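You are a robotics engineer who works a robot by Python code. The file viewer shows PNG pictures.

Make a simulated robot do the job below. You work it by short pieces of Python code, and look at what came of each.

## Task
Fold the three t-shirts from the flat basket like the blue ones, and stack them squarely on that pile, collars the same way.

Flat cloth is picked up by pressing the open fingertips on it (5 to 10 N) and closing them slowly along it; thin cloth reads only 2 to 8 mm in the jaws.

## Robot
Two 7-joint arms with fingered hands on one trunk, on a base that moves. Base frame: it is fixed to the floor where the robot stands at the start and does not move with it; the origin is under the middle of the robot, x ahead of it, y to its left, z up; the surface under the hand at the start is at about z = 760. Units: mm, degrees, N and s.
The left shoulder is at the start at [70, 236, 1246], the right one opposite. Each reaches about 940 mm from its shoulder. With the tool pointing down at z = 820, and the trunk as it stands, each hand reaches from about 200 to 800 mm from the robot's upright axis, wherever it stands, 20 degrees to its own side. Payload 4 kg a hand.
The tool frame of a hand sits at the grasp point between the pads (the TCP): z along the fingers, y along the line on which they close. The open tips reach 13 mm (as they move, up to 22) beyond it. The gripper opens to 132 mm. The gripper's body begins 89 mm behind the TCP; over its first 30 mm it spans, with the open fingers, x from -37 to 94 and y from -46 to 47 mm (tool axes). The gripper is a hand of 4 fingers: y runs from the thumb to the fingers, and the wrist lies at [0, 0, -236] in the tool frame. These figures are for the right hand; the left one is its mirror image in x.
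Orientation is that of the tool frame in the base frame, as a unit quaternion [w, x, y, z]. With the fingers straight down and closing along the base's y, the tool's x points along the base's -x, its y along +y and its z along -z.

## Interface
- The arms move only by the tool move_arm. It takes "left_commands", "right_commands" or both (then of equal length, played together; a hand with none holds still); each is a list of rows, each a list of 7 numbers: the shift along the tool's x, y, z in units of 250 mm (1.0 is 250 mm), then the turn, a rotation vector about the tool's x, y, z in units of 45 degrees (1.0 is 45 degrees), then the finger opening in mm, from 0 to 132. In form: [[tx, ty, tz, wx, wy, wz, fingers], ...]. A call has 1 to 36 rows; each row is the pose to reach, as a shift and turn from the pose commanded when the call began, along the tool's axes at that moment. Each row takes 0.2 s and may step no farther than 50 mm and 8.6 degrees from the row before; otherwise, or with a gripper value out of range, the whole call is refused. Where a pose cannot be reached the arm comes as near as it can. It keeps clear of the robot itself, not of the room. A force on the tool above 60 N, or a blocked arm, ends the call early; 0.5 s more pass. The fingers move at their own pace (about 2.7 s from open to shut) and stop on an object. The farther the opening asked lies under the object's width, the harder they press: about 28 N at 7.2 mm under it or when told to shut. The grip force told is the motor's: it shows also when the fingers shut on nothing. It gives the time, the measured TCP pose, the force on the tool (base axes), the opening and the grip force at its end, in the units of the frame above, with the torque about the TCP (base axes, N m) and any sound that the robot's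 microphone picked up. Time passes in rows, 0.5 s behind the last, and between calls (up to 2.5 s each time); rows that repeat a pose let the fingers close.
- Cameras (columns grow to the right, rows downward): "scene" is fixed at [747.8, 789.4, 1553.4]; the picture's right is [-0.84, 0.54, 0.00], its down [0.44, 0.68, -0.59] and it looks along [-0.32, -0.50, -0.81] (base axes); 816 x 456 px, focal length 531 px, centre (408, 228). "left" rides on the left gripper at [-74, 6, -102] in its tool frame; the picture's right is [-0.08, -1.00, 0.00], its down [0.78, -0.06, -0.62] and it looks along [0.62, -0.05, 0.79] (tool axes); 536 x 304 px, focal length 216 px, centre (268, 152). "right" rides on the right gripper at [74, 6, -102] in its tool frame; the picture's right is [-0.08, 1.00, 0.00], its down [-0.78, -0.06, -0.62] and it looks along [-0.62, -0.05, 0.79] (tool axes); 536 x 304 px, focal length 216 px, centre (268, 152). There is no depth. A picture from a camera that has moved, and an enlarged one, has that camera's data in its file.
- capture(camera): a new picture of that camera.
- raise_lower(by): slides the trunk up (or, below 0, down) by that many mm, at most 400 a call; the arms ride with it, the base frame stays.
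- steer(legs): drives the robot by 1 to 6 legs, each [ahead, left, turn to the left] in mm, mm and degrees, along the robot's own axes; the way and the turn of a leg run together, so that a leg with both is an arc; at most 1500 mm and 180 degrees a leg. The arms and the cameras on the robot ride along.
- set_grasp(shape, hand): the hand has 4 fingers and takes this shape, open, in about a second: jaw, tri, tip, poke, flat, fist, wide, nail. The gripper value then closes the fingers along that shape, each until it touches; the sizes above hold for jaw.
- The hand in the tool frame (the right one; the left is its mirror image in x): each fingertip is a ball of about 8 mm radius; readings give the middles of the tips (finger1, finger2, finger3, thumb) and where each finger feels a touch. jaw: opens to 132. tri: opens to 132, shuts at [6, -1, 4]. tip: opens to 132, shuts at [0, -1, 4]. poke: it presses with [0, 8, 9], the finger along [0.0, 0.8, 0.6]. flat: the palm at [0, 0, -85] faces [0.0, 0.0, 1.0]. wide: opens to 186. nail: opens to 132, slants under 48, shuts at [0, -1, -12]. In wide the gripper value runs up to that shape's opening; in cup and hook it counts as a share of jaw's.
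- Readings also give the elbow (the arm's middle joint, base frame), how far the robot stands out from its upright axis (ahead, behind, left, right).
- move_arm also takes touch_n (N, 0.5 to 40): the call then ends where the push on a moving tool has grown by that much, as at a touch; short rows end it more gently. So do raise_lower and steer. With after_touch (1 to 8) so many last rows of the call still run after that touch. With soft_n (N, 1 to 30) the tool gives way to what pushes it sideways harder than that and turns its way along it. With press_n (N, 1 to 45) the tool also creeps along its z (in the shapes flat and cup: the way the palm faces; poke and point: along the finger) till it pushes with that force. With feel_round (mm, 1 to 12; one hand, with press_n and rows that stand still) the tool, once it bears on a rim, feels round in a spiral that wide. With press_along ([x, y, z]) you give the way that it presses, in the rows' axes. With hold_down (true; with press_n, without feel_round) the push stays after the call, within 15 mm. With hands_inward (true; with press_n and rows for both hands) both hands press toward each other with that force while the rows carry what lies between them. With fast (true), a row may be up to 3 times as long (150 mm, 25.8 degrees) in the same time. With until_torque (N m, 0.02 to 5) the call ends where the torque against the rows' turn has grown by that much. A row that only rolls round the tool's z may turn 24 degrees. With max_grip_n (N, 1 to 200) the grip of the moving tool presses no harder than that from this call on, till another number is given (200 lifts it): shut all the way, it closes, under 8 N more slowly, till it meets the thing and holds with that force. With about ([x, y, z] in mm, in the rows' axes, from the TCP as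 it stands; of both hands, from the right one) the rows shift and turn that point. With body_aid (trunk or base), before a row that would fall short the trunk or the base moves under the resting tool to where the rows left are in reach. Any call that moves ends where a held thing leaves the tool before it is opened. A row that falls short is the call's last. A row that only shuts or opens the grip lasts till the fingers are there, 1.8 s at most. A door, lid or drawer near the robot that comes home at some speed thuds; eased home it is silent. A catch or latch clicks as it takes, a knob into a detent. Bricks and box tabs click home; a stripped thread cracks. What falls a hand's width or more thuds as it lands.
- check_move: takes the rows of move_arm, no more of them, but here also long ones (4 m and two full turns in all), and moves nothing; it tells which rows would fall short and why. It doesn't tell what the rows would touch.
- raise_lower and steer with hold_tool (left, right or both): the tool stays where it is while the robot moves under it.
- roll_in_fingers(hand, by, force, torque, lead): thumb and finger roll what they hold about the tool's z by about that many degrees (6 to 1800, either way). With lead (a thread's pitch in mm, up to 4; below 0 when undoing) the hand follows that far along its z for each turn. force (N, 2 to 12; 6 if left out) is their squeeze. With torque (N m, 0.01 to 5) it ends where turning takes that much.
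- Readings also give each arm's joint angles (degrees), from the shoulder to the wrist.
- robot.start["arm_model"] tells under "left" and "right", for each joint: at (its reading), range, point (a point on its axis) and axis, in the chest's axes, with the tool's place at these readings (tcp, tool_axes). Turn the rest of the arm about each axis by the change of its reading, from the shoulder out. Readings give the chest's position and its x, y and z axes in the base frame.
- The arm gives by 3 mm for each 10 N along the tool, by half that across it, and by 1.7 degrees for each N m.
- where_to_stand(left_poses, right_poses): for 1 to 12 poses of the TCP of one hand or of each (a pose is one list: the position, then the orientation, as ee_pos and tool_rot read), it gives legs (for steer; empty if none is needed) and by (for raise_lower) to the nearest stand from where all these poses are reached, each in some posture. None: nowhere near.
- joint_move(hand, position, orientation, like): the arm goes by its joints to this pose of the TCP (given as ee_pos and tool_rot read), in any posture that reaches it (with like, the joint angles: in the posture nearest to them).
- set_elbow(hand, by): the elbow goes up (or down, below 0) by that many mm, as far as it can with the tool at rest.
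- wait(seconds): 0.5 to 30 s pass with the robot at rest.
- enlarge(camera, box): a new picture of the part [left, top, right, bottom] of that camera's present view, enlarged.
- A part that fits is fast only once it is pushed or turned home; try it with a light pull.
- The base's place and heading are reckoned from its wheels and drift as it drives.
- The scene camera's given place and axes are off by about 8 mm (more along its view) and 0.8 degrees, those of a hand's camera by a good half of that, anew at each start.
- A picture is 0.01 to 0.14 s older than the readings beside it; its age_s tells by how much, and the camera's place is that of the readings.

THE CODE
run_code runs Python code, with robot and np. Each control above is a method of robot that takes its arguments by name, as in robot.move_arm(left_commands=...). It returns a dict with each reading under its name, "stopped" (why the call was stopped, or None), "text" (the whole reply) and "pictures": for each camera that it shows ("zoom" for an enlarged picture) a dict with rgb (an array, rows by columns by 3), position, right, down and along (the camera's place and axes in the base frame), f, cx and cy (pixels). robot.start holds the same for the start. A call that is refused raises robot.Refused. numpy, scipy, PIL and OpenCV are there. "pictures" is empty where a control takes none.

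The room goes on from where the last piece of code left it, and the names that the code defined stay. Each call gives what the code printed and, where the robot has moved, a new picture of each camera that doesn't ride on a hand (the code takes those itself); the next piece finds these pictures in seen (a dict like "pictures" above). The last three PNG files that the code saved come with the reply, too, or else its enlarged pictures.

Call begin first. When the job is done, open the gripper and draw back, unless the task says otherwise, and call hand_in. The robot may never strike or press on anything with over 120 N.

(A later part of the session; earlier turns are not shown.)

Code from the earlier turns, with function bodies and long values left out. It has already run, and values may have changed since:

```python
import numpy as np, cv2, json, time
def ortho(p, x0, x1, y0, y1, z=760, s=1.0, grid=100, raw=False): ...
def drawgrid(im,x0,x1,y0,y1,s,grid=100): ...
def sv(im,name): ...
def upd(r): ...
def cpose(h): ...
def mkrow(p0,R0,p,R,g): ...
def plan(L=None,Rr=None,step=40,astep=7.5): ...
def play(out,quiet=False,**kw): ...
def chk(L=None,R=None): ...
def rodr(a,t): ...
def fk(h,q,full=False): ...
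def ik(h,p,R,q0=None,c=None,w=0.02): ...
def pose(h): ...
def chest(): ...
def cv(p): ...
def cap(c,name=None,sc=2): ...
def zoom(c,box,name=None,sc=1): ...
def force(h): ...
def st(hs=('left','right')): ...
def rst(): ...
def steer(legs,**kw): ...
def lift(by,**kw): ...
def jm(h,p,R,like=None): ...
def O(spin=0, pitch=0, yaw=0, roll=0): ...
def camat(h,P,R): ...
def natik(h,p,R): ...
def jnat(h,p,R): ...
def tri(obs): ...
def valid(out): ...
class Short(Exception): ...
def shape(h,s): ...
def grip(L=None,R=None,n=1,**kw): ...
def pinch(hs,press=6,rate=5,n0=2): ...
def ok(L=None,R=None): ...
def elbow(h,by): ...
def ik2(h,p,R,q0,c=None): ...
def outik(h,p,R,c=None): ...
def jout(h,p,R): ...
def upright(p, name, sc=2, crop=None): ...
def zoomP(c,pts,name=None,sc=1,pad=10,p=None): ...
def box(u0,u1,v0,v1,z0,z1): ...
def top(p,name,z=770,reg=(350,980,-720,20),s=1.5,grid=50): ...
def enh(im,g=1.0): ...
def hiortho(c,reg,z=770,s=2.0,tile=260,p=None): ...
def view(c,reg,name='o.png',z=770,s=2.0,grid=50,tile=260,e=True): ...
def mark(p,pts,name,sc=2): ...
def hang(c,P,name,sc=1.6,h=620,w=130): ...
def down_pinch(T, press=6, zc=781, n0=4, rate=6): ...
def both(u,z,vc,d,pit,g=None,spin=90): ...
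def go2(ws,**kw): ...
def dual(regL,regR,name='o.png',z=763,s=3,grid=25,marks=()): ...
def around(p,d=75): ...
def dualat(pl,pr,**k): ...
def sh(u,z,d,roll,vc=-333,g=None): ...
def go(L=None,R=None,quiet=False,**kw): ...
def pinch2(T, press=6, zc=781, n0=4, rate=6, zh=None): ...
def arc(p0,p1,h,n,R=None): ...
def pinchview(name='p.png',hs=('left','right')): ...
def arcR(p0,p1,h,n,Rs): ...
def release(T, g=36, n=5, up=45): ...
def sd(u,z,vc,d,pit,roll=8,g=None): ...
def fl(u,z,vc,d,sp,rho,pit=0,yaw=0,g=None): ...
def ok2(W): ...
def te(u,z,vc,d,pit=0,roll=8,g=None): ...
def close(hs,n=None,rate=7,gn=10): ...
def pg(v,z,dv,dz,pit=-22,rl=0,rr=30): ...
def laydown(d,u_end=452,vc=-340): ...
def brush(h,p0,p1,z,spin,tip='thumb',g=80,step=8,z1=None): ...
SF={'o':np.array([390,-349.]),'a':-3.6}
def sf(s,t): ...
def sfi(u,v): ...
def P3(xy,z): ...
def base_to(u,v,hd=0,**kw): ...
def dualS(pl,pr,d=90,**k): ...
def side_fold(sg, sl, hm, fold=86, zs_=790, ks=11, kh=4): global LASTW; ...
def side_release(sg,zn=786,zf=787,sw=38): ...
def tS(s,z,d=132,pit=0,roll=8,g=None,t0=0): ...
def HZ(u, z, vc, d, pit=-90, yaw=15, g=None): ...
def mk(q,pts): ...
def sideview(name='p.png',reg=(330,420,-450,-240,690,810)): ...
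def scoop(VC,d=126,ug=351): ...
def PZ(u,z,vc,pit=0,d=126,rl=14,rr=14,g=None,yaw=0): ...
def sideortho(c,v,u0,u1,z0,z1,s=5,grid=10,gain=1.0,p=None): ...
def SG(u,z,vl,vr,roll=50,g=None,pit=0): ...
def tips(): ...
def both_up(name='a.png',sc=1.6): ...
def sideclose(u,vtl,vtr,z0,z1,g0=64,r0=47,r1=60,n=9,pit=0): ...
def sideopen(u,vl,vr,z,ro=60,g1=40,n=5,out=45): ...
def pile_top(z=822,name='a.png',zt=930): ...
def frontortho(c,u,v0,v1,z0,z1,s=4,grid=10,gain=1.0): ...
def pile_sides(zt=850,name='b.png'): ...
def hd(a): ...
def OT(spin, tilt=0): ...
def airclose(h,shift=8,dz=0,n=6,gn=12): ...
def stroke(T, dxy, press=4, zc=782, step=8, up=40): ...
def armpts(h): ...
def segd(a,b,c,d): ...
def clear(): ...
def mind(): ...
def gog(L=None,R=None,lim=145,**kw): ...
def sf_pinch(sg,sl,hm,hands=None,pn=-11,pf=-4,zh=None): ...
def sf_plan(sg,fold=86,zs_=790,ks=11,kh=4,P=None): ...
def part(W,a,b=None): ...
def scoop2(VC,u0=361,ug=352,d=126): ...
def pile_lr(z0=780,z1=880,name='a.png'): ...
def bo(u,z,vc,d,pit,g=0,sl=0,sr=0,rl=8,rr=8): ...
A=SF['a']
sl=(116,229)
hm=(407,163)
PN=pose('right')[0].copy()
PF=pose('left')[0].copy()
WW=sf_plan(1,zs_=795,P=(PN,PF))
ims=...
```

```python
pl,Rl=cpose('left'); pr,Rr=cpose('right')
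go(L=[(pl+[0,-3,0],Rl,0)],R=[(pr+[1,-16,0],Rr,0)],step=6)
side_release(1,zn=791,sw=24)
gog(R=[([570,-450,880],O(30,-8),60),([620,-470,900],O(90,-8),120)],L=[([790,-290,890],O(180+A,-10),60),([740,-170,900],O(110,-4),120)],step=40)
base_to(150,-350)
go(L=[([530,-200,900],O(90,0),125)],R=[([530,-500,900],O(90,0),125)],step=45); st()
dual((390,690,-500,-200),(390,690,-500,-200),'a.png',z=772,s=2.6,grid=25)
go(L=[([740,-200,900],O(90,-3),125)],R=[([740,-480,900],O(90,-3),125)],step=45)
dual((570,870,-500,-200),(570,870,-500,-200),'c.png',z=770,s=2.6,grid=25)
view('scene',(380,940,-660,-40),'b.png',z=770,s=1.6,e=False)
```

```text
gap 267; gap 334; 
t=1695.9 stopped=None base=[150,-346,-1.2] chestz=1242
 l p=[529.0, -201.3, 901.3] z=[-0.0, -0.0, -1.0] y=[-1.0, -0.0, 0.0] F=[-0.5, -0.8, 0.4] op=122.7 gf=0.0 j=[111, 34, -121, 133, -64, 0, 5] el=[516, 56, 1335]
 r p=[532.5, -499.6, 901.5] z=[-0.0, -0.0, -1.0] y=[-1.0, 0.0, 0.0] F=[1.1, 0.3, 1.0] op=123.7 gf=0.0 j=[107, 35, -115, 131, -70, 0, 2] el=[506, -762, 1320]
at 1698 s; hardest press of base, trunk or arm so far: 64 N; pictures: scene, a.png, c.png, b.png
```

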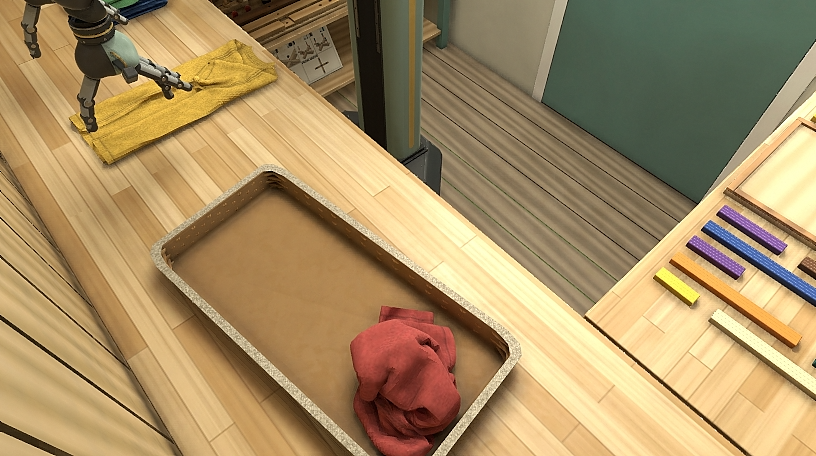

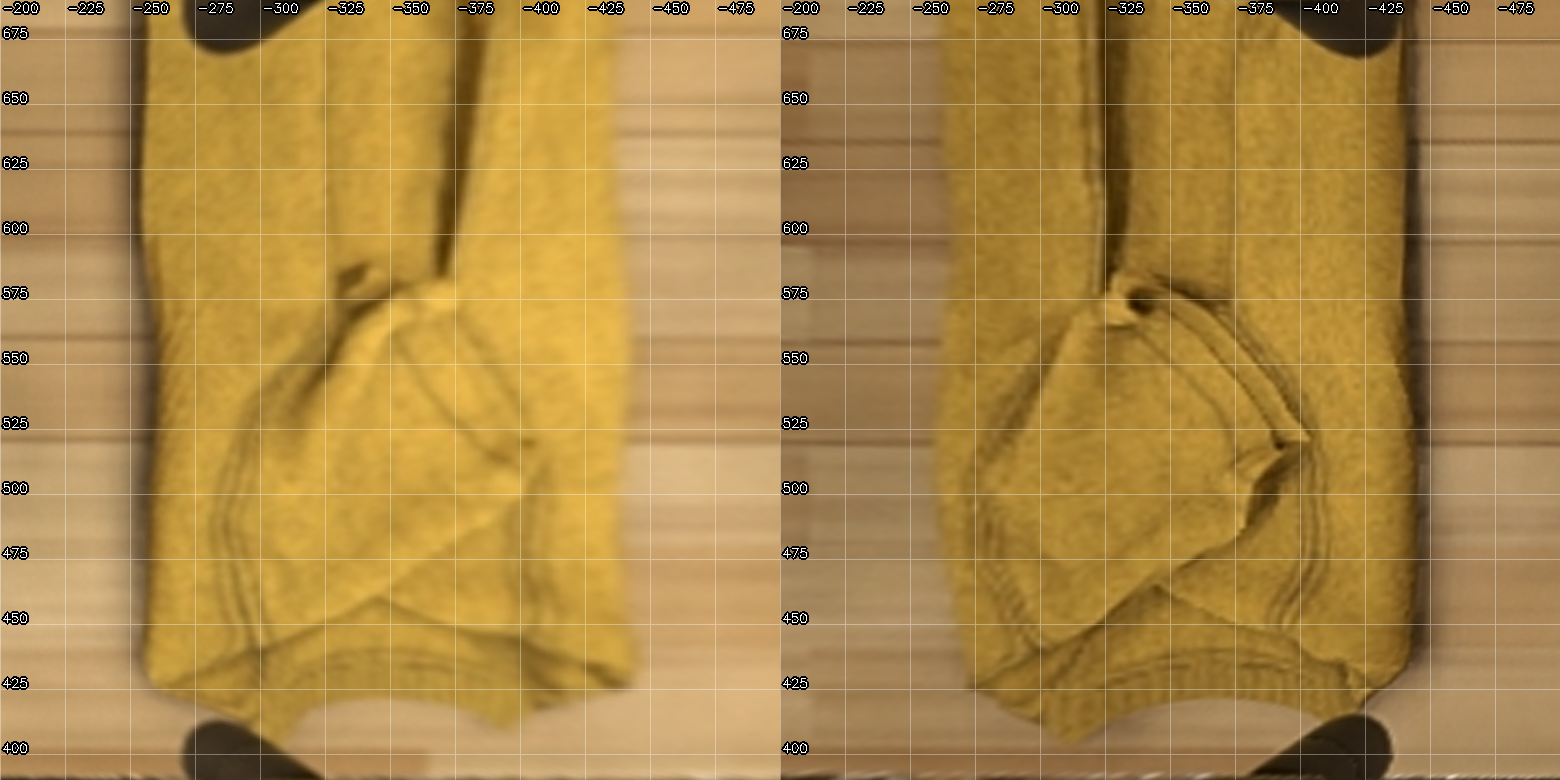

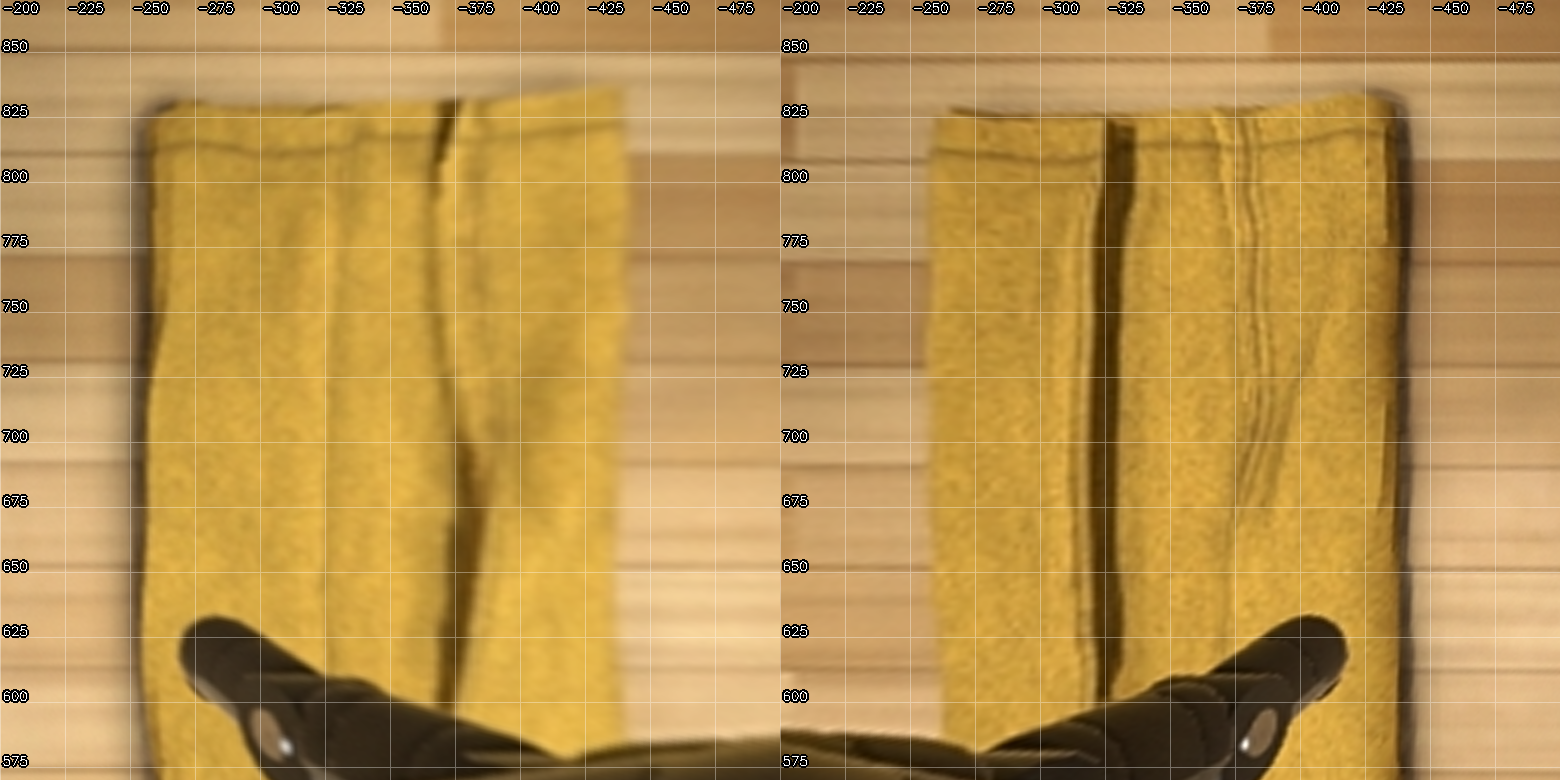

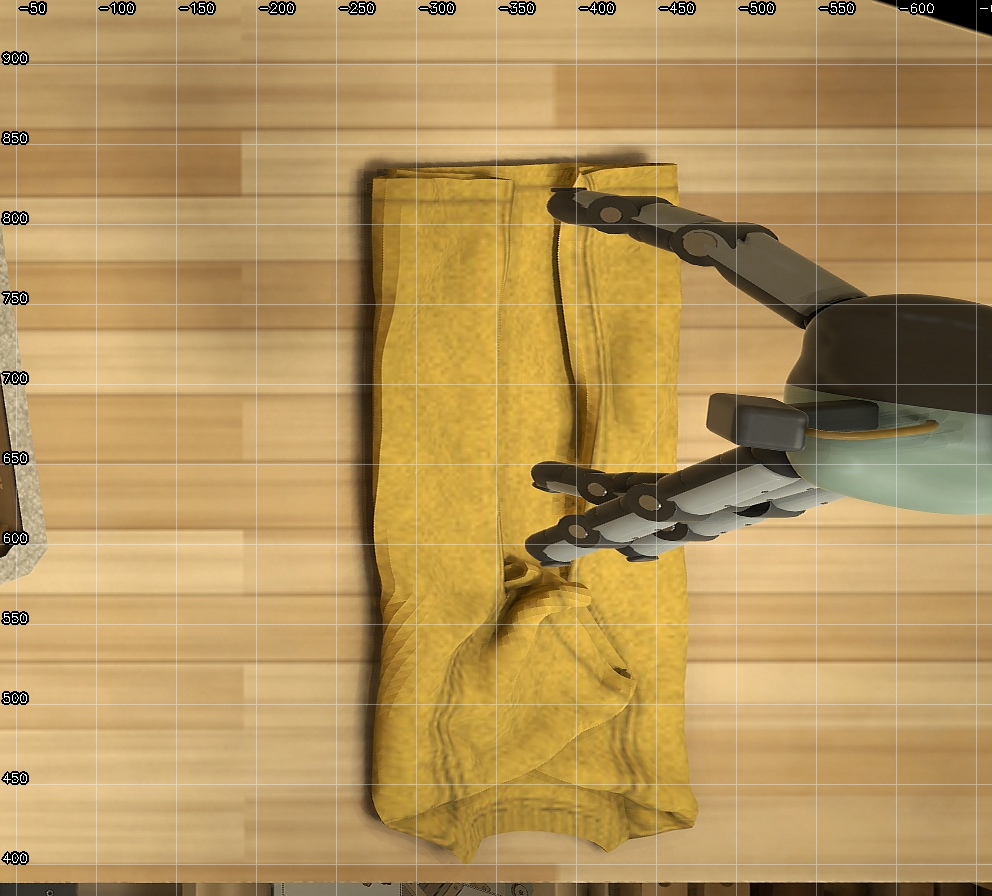

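```python
SF.update(o=np.array([406,-351.]),a=0.5); A=SF['a']; ax=sf(1,0)-sf(0,0)
base_to(212,-349)
go2([tS(400,860,d=190,pit=5,roll=10,g=38)],step=40)
go2([tS(418,820,d=112,pit=10,roll=10,g=38)],step=30); st(); print(mind())
dualS(sf(418,56),sf(418,-56),d=70,name='c.png',z=772,s=4.5)
```

```text
t=1701.9 stopped=None base=[210,-355,-1.0] chestz=1242
 l p=[822.8, -292.3, 821.7] z=[-0.17, -0.17, -0.97] y=[-0.99, -0.01, 0.17] F=[0.2, 0.3, -0.2] op=41.0 gf=0.0 j=[94, 8, -125, 59, -57, 34, -30] el=[633, -101, 1245]
 r p=[826.8, -405.9, 822.6] z=[-0.17, 0.17, -0.97] y=[-0.99, -0.01, 0.17] F=[-0.3, -0.1, -0.1] op=42.0 gf=0.2 j=[90, 3, -122, 50, -64, 34, -38] el=[626, -582, 1228]
191
at 1702 s; hardest press of base, trunk or arm so far: 64 N; pictures: scene, c.png
```

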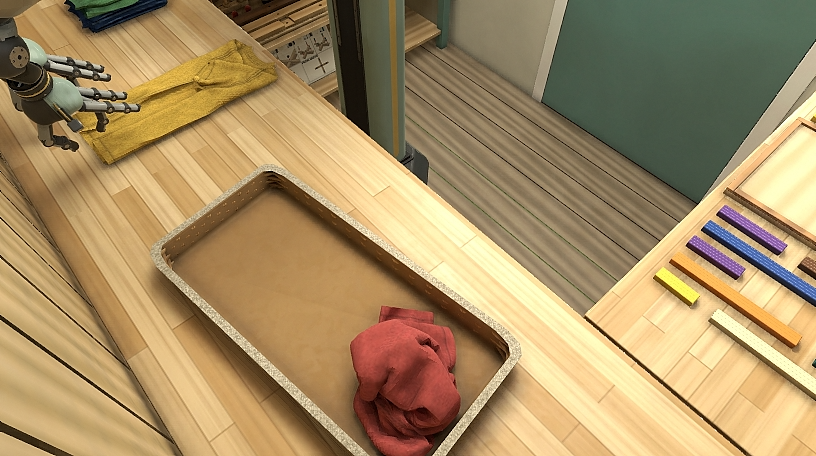

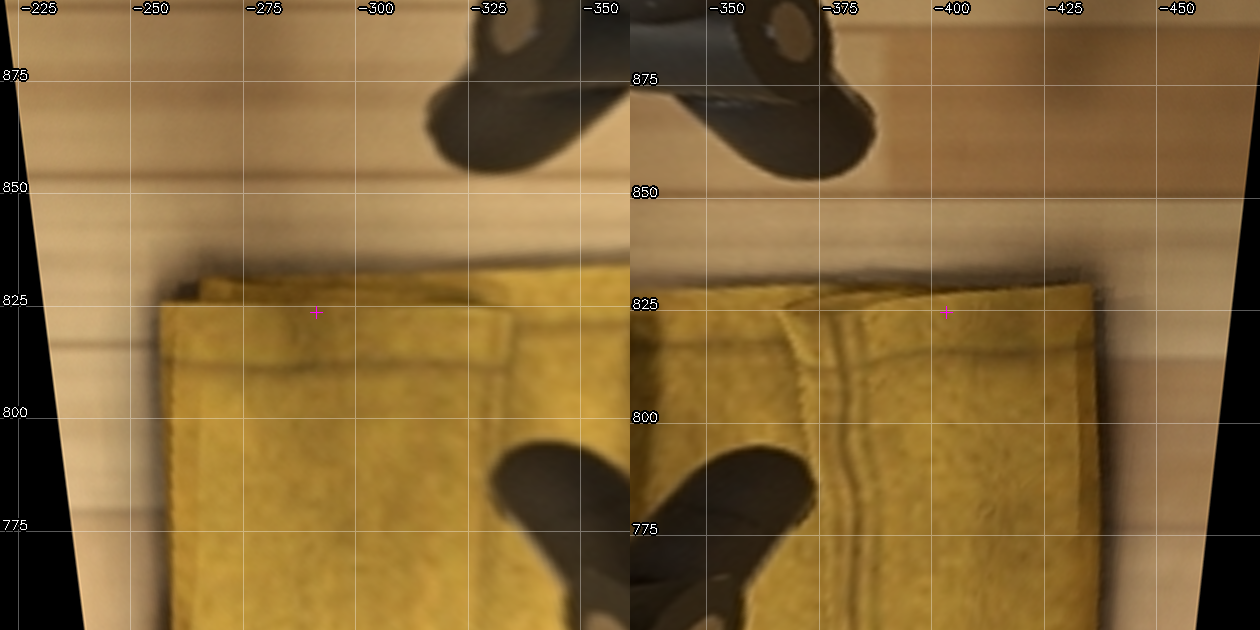

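```python
pinch2({'left':([817,-296],O(90,10,A,roll=-10),38,-14*ax),'right':([817,-402],O(90,10,A,roll=10),38,-14*ax)},press=9,zc=783,n0=6); print(mind())
pl=pose('left')[0]; pr=pose('right')[0]; print(sfi(*pl[:2]),sfi(*pr[:2]))
go2([tS(396,800,d=106,pit=8,roll=10,g=0),tS(390,835,d=106,pit=5,roll=10,g=0)],step=12); st()
both_up('a.png',1.4)
zoomP('scene',box(680,880,-470,-240,760,850),'b.png')
```

```text
left pinched at [ 803.7 -298.7  774.1] op 9.3 F [3.5 1.4 8.6]
right pinched at [ 803.7 -400.   774.9] op 13.3 F [ 3.3 -0.3  8.1]
179
[398.1  48.8] [397.3 -52.4]
!! left off by 5.6 0.8
!! right off by 5.9 0.5
STOP: stopped in row 6 (left hand): the held thing left the tool; the commanded pose is now the measured one []
Traceback (most recent call last):
  File "code289", line 3, in <module>
    go2([tS(396,800,d=106,pit=8,roll=10,g=0),tS(390,835,d=106,pit=5,roll=10,g=0)],step=12); st()
    ~~~^^^^^^^^^^^^^^^^^^^^^^^^^^^^^^^^^^^^^^^^^^^^^^^^^^^^^^^^^^^^^^^^^^^^^^^^^^^^^^^^^^^
  File "code36", line 6, in go2
    return go(L=[w[0] for w in ws],R=[w[1] for w in ws],**kw)
  File "code47", line 5, in go
    if r['stopped'] and 'touch_n' not in kw: raise Short('stopped: '+str(r['stopped']))
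                                             ^^^^^^^^^^^^^^^^^^^^^^^^^^^^^^^^^^^^^^^^^^
Short: stopped: stopped in row 6 (left hand): the held thing left the tool; the commanded pose is now the measured one
at 1710 s; hardest press of base, trunk or arm so far: 64 N; pictures: scene
```

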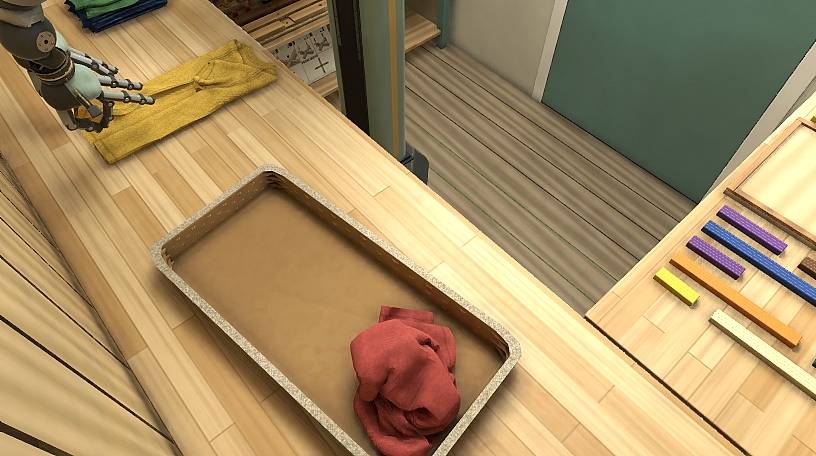

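```python
st()
both_up('a.png',1.4)
zoomP('scene',box(680,880,-470,-240,760,850),'b.png')
```

```text
t=1709.6 stopped=stopped in row 6 (left hand): the held thing left the tool; the commanded pose is now the measured one base=[210,-355,-1.0] chestz=1241
 l p=[793.2, -293.9, 830.0] z=[-0.1, -0.18, -0.98] y=[-0.99, -0.01, 0.1] F=[0.3, -0.3, 0.3] op=0.2 gf=8.6 j=[95, 16, -120, 76, -56, 21, -24] el=[628, -50, 1259]
 r p=[792.8, -400.9, 830.4] z=[-0.1, 0.18, -0.98] y=[-1.0, -0.01, 0.1] F=[-0.6, -0.5, 0.1] op=7.0 gf=6.0 j=[92, 13, -114, 71, -62, 19, -30] el=[623, -640, 1240]
at 1714 s; hardest press of base, trunk or arm so far: 64 N; pictures: a.png, b.png
```

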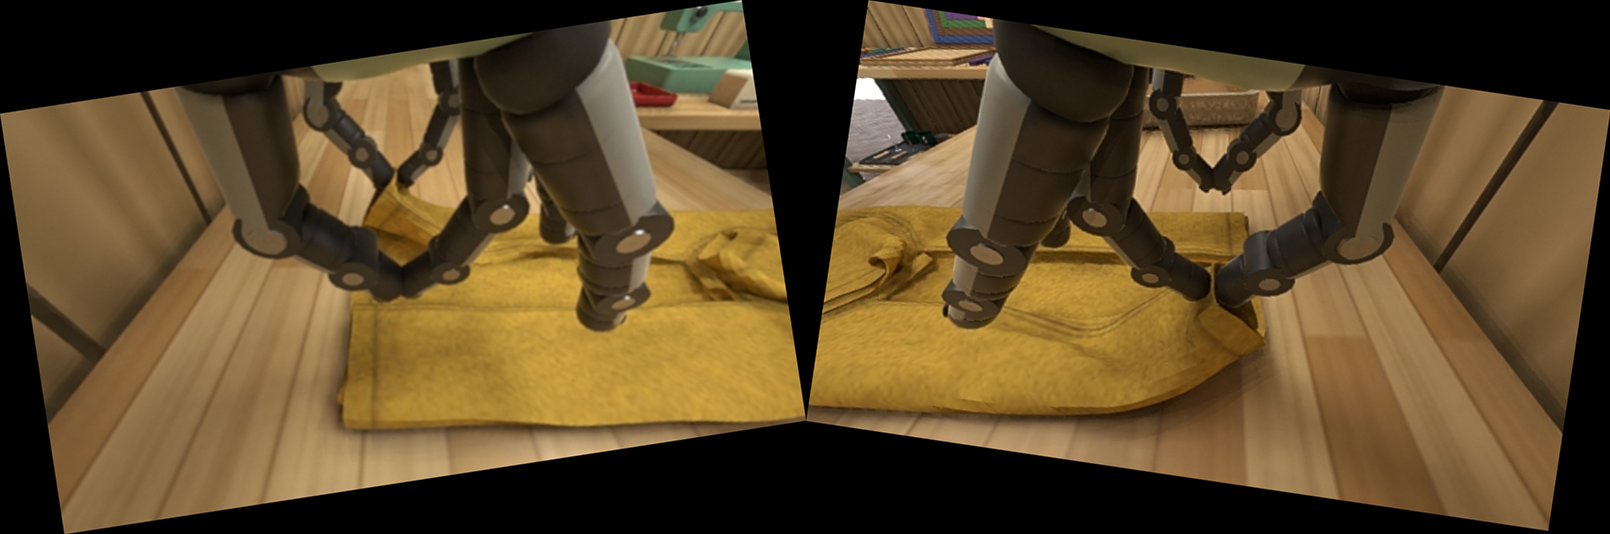

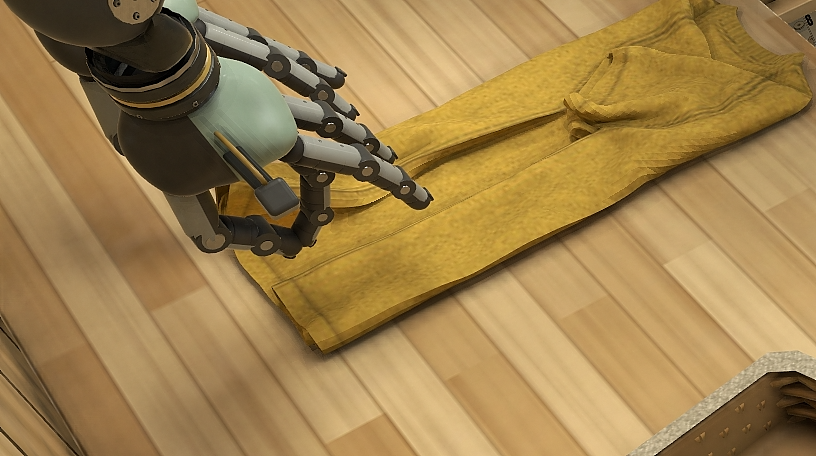

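```python
go(L=[([823,-292,822],O(90,10,A,roll=-10),38)]*3,R=[([800,-402,800],O(90,8,A,roll=10),0)]*3,step=15,check=False)
dual(around([823,-294],70),around([800,-402],70),'c.png',z=772,s=4.5,marks=([823,-294],))
pinch2({'left':([822,-294],O(90,10,A,roll=-10),38,-15*ax)},press=7,zc=782,n0=6); print(mind())
pl=pose('left')[0]; print(sfi(*pl[:2]))
go(L=[(pl+[0,0,10],O(90,10,A,roll=-10),0),([801,-296,805],O(90,8,A,roll=-10),0)],step=8); st()
both_up('a.png',1.4)
```

```text
left pinched at [ 806.  -295.   774.7] op 8.9 F [2.6 1.4 7. ]
184
[400.4  52.5]
!! left off by 4.9 0.4
STOP: stopped in row 5 (left hand): the held thing left the tool; the commanded pose is now the measured one []
Traceback (most recent call last):
  File "code291", line 5, in <module>
    go(L=[(pl+[0,0,10],O(90,10,A,roll=-10),0),([801,-296,805],O(90,8,A,roll=-10),0)],step=8); st()
    ~~^^^^^^^^^^^^^^^^^^^^^^^^^^^^^^^^^^^^^^^^^^^^^^^^^^^^^^^^^^^^^^^^^^^^^^^^^^^^^^^^^^^^^^
  File "code47", line 5, in go
    if r['stopped'] and 'touch_n' not in kw: raise Short('stopped: '+str(r['stopped']))
                                             ^^^^^^^^^^^^^^^^^^^^^^^^^^^^^^^^^^^^^^^^^^
Short: stopped: stopped in row 5 (left hand): the held thing left the tool; the commanded pose is now the measured one
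at 1726 s; hardest press of base, trunk or arm so far: 64 N; pictures: scene, c.png
```

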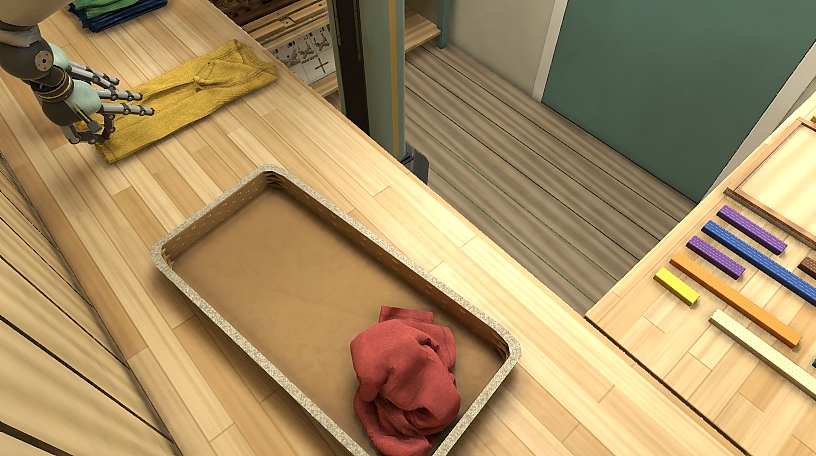

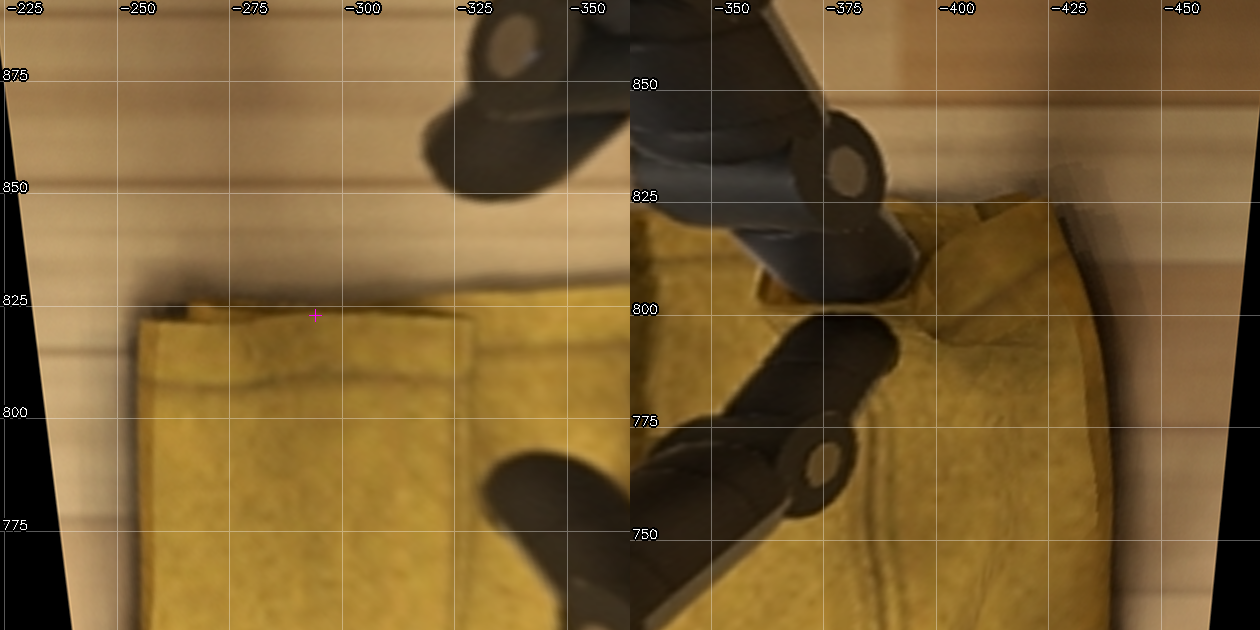

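```python
RL=O(90,2,A,roll=-8)
go(L=[([806,-290,822],RL,42)]*4,step=15,check=False)
dual(around([806,-290],70),around([800,-402],70),'c.png',z=772,s=4.5,marks=([806,-290],))
pinch2({'left':([804,-290],RL,42,-4*ax)},press=7,zc=784,n0=6); print(mind())
pl=pose('left')[0]; print(sfi(*pl[:2]))
go(L=[(pl+[0,0,10],RL,0),([799,-294,805],RL,0)],step=8); st()
both_up('a.png',1.4)
```

```text
left pinched at [ 800.1 -291.6  775. ] op 12.3 F [0.6 1.  7.2]
181
[394.6  56. ]
t=1738.6 stopped=None base=[210,-355,-1.0] chestz=1241
 l p=[797.8, -293.2, 801.1] z=[-0.03, -0.14, -0.99] y=[-1.0, -0.01, 0.03] F=[0.8, 0.2, -0.2] op=8.5 gf=6.6 j=[92, 15, -119, 76, -56, 14, -24] el=[631, -61, 1239]
 r p=[802.2, -403.7, 801.3] z=[-0.14, 0.17, -0.98] y=[-0.99, -0.01, 0.14] F=[-0.1, 1.1, -0.9] op=7.2 gf=6.0 j=[89, 9, -117, 62, -61, 23, -34] el=[626, -616, 1219]
at 1739 s; hardest press of base, trunk or arm so far: 64 N; pictures: scene, c.png, a.png
```

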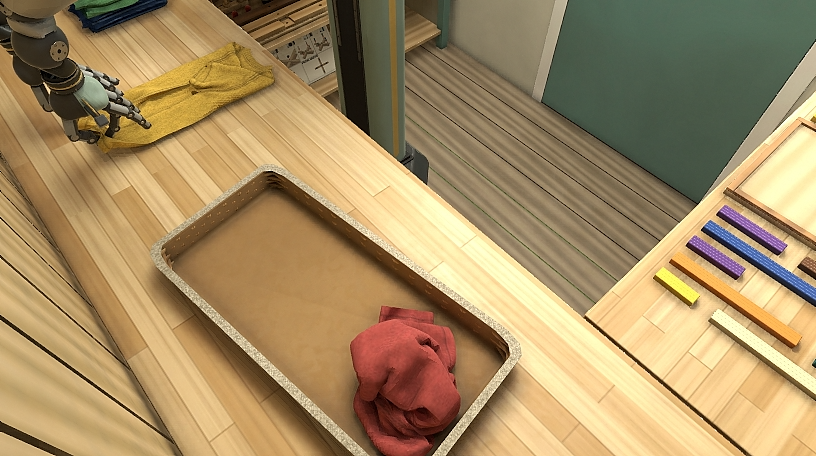

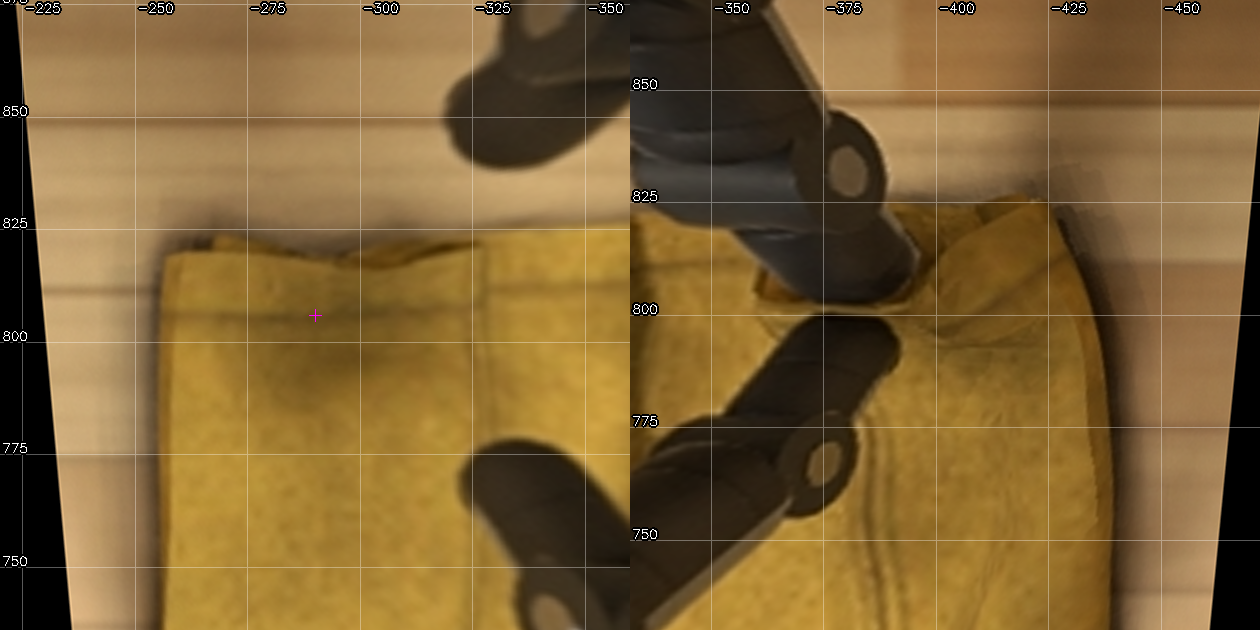

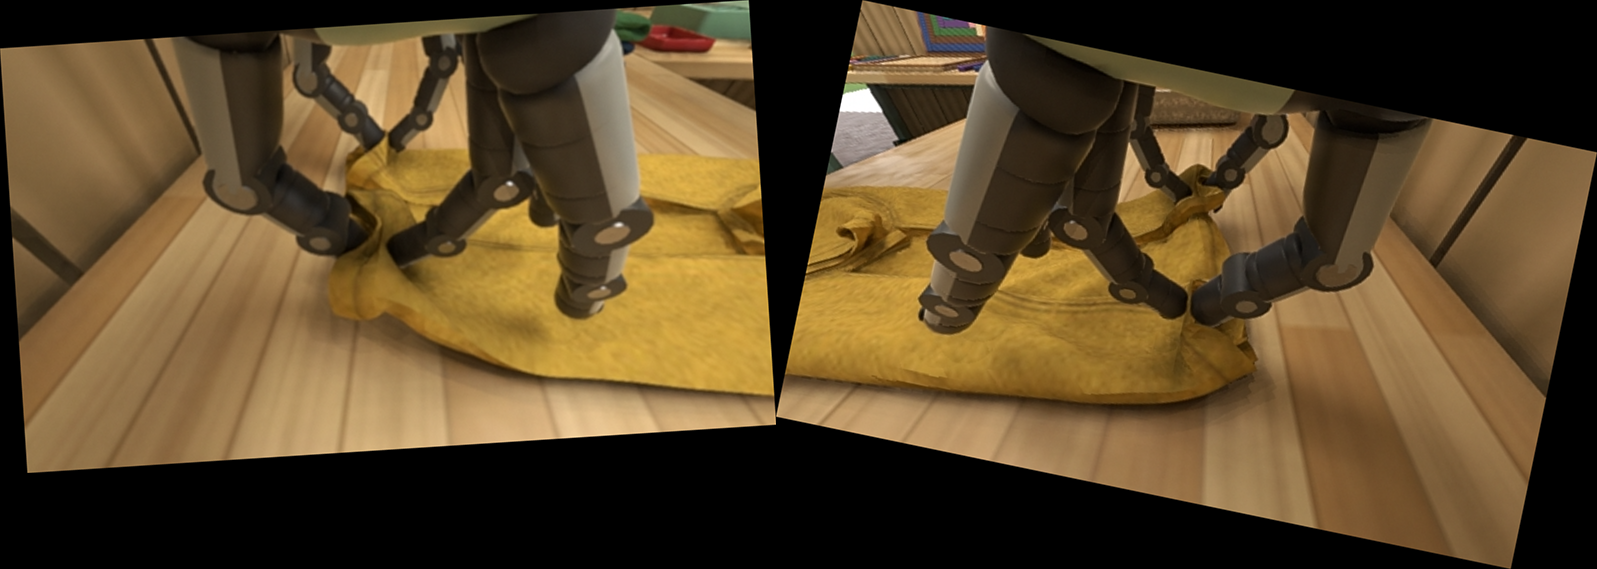

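```python
go(L=[([799,-294,792],RL,0)],R=[([806,-402,784],O(90,8,A,roll=10),0)],step=8)
release({'right':[16,0]},g=42,up=40)
RRt=O(90,2,A,roll=8)
go(R=[([808,-402,822],RRt,42)]*2,step=15); print(mind())
dual(around([800,-294],70),around([808,-402],70),'c.png',z=772,s=4.5,marks=([808,-402],))
both_up('a.png',1.4)
```

```text
170
at 1743 s; hardest press of base, trunk or arm so far: 64 N; pictures: scene, c.png, a.png
```

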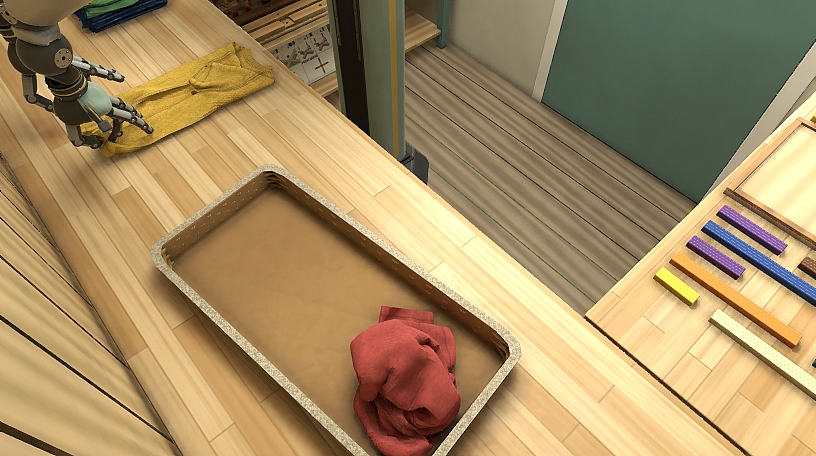

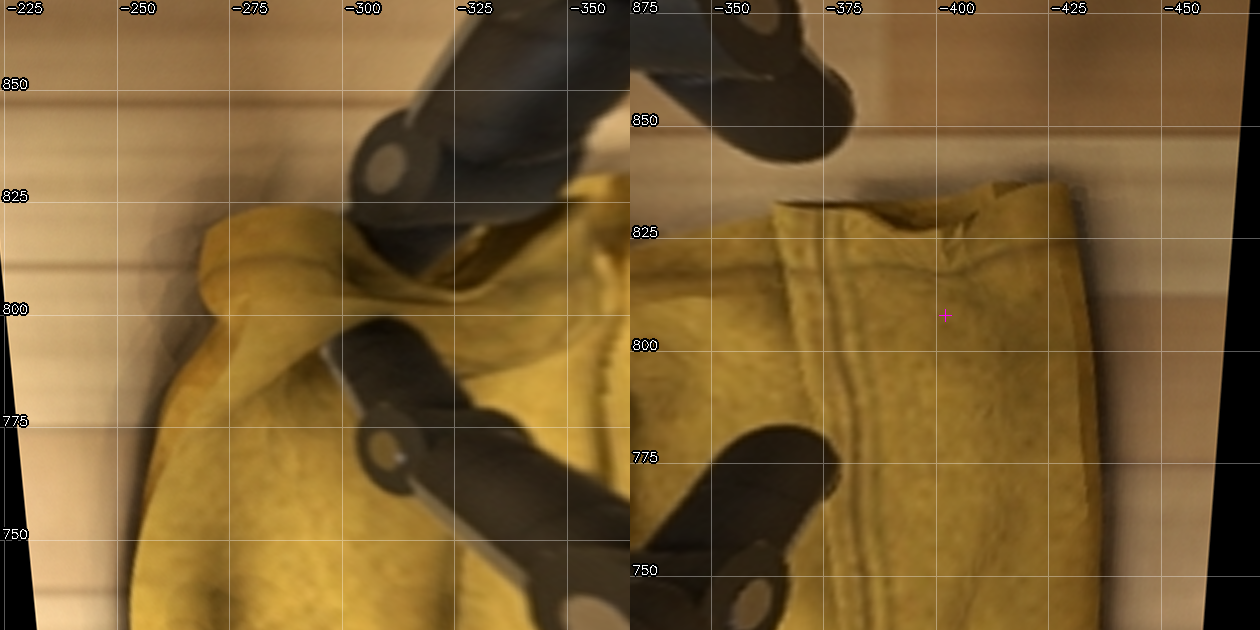

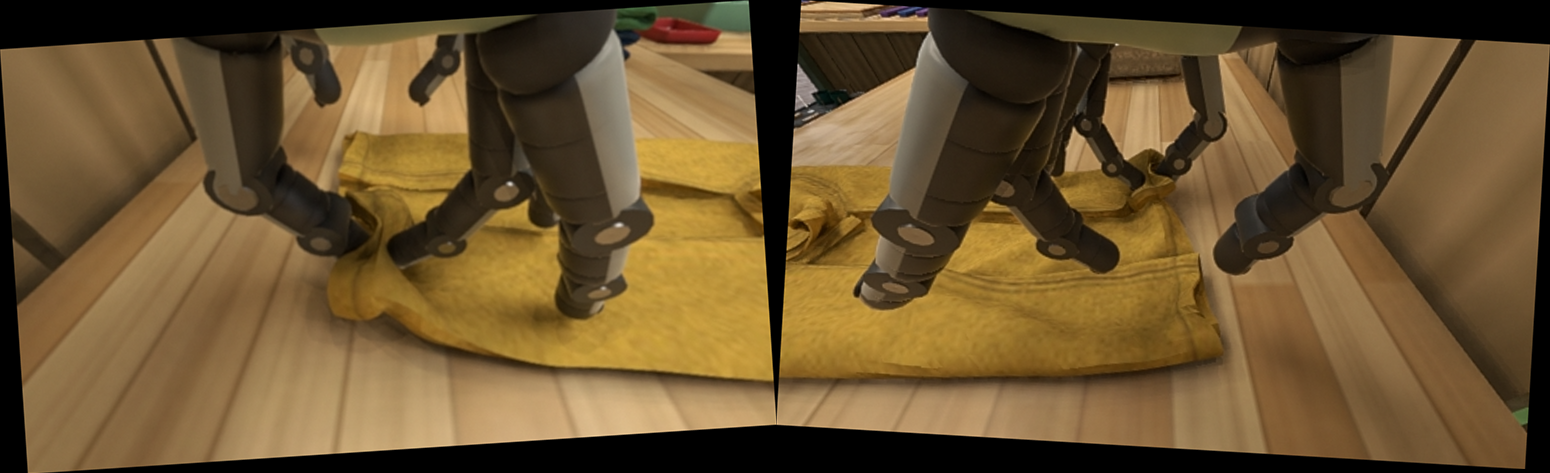

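```python
pinch2({'right':([811,-402],RRt,42,-4*ax)},press=7,zc=784,n0=6); print(mind())
pr=pose('right')[0]; print(sfi(*pr[:2]))
go(R=[(pr+[0,0,10],RRt,0),([803,-402,795],RRt,0)],step=8)
go2([tS(390,815,d=108,pit=2,roll=8,g=0,t0=0),tS(382,840,d=108,pit=2,roll=8,g=0,t0=0)],step=10); st()
both_up('a.png',1.4)
zoomP('scene',box(680,880,-470,-240,760,850),'b.png')
```

```text
right pinched at [ 810.4 -400.8  774.3] op 10.9 F [ 0.9 -0.4  7. ]
169
[404.  -53.3]
t=1752.0 stopped=None base=[210,-355,-1.0] chestz=1241
 l p=[785.7, -293.3, 837.3] z=[-0.03, -0.14, -0.99] y=[-1.0, -0.01, 0.03] F=[0.3, 0.1, -0.1] op=8.6 gf=6.3 j=[96, 18, -117, 82, -59, 13, -22] el=[625, -44, 1259]
 r p=[786.1, -402.4, 836.9] z=[-0.04, 0.14, -0.99] y=[-1.0, -0.01, 0.04] F=[-0.1, -0.3, 0.4] op=7.6 gf=6.2 j=[92, 15, -112, 78, -63, 12, -27] el=[619, -650, 1244]
at 1752 s; hardest press of base, trunk or arm so far: 64 N; pictures: scene, a.png, b.png
```

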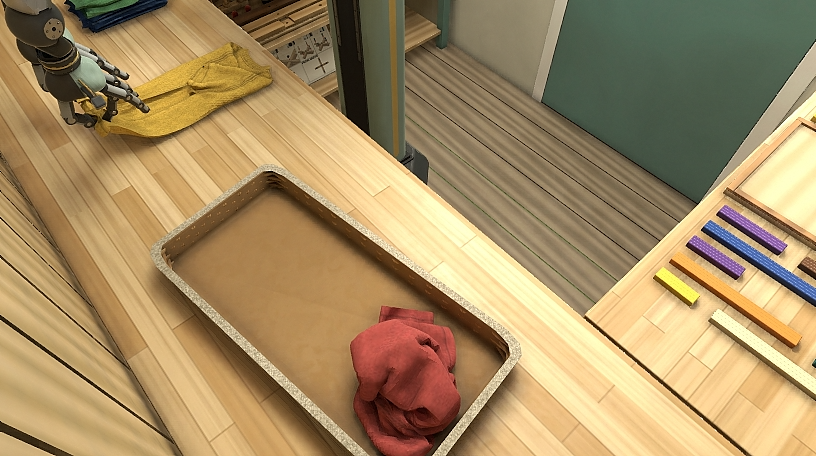

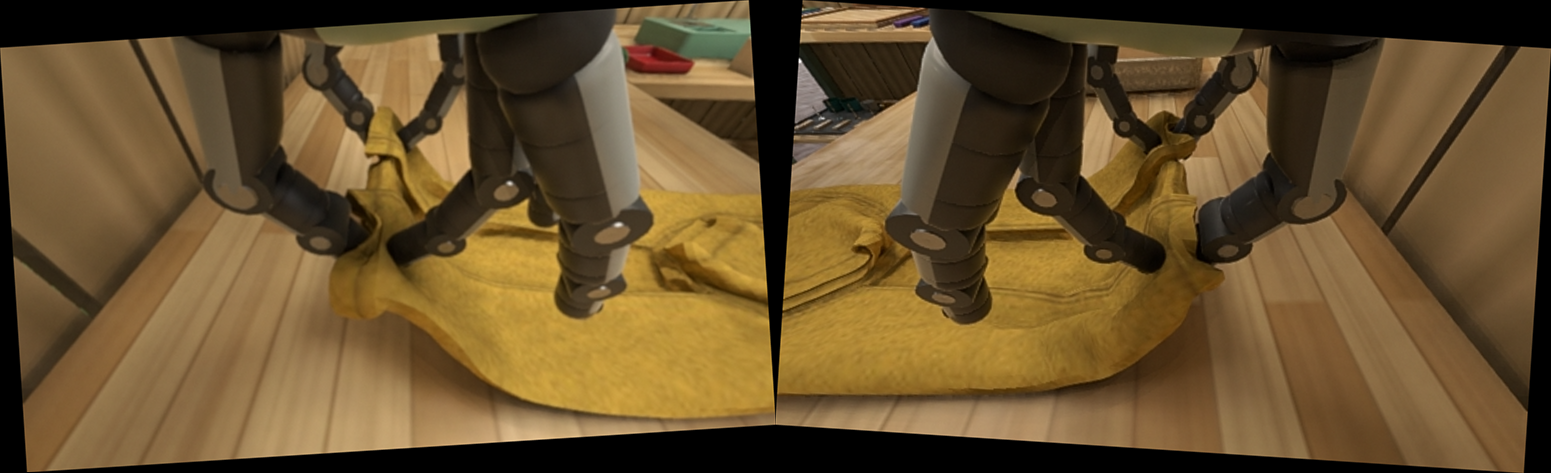

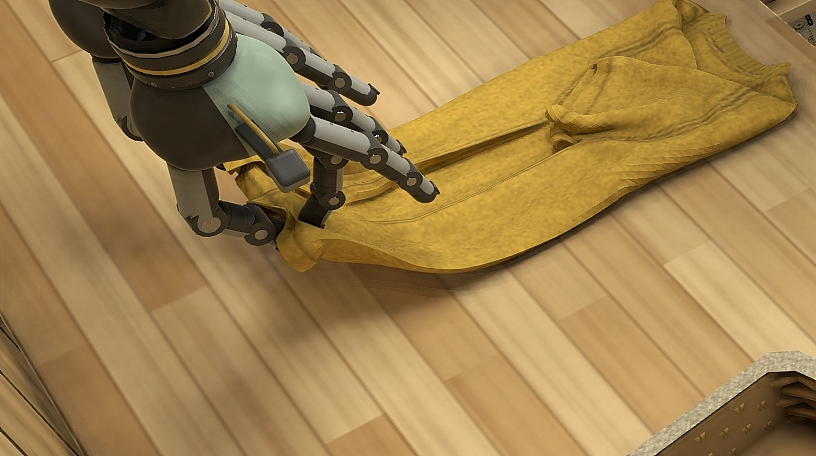

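```python
go2([tS(345,885,d=108,pit=2,roll=8,g=0),tS(290,905,d=108,pit=2,roll=8,g=0)],step=16)
steer([[-125,0,0]]); st()
both_up('a.png',1.4)
view('scene',(380,760,-560,-160),'b.png',z=770,s=2.4,e=False)
dual((390,600,-480,-220),(390,600,-480,-220),'c.png',z=770,s=3,grid=25)
```

```text
t=1756.2 stopped=None base=[87,-343,-1.2] chestz=1244
 l p=[568.2, -292.7, 901.9] z=[-0.03, -0.14, -0.99] y=[-1.0, -0.02, 0.04] F=[-0.5, -0.2, -0.7] op=8.6 gf=7.0 j=[102, 26, -111, 107, -64, 8, -7] el=[487, 7, 1299]
 r p=[569.9, -400.2, 902.3] z=[-0.04, 0.14, -0.99] y=[-1.0, -0.01, 0.04] F=[-0.8, 0.6, 0.3] op=7.6 gf=7.0 j=[98, 24, -105, 104, -69, 7, -12] el=[482, -701, 1280]
at 1756 s; hardest press of base, trunk or arm so far: 64 N; pictures: scene, a.png, b.png, c.png
```

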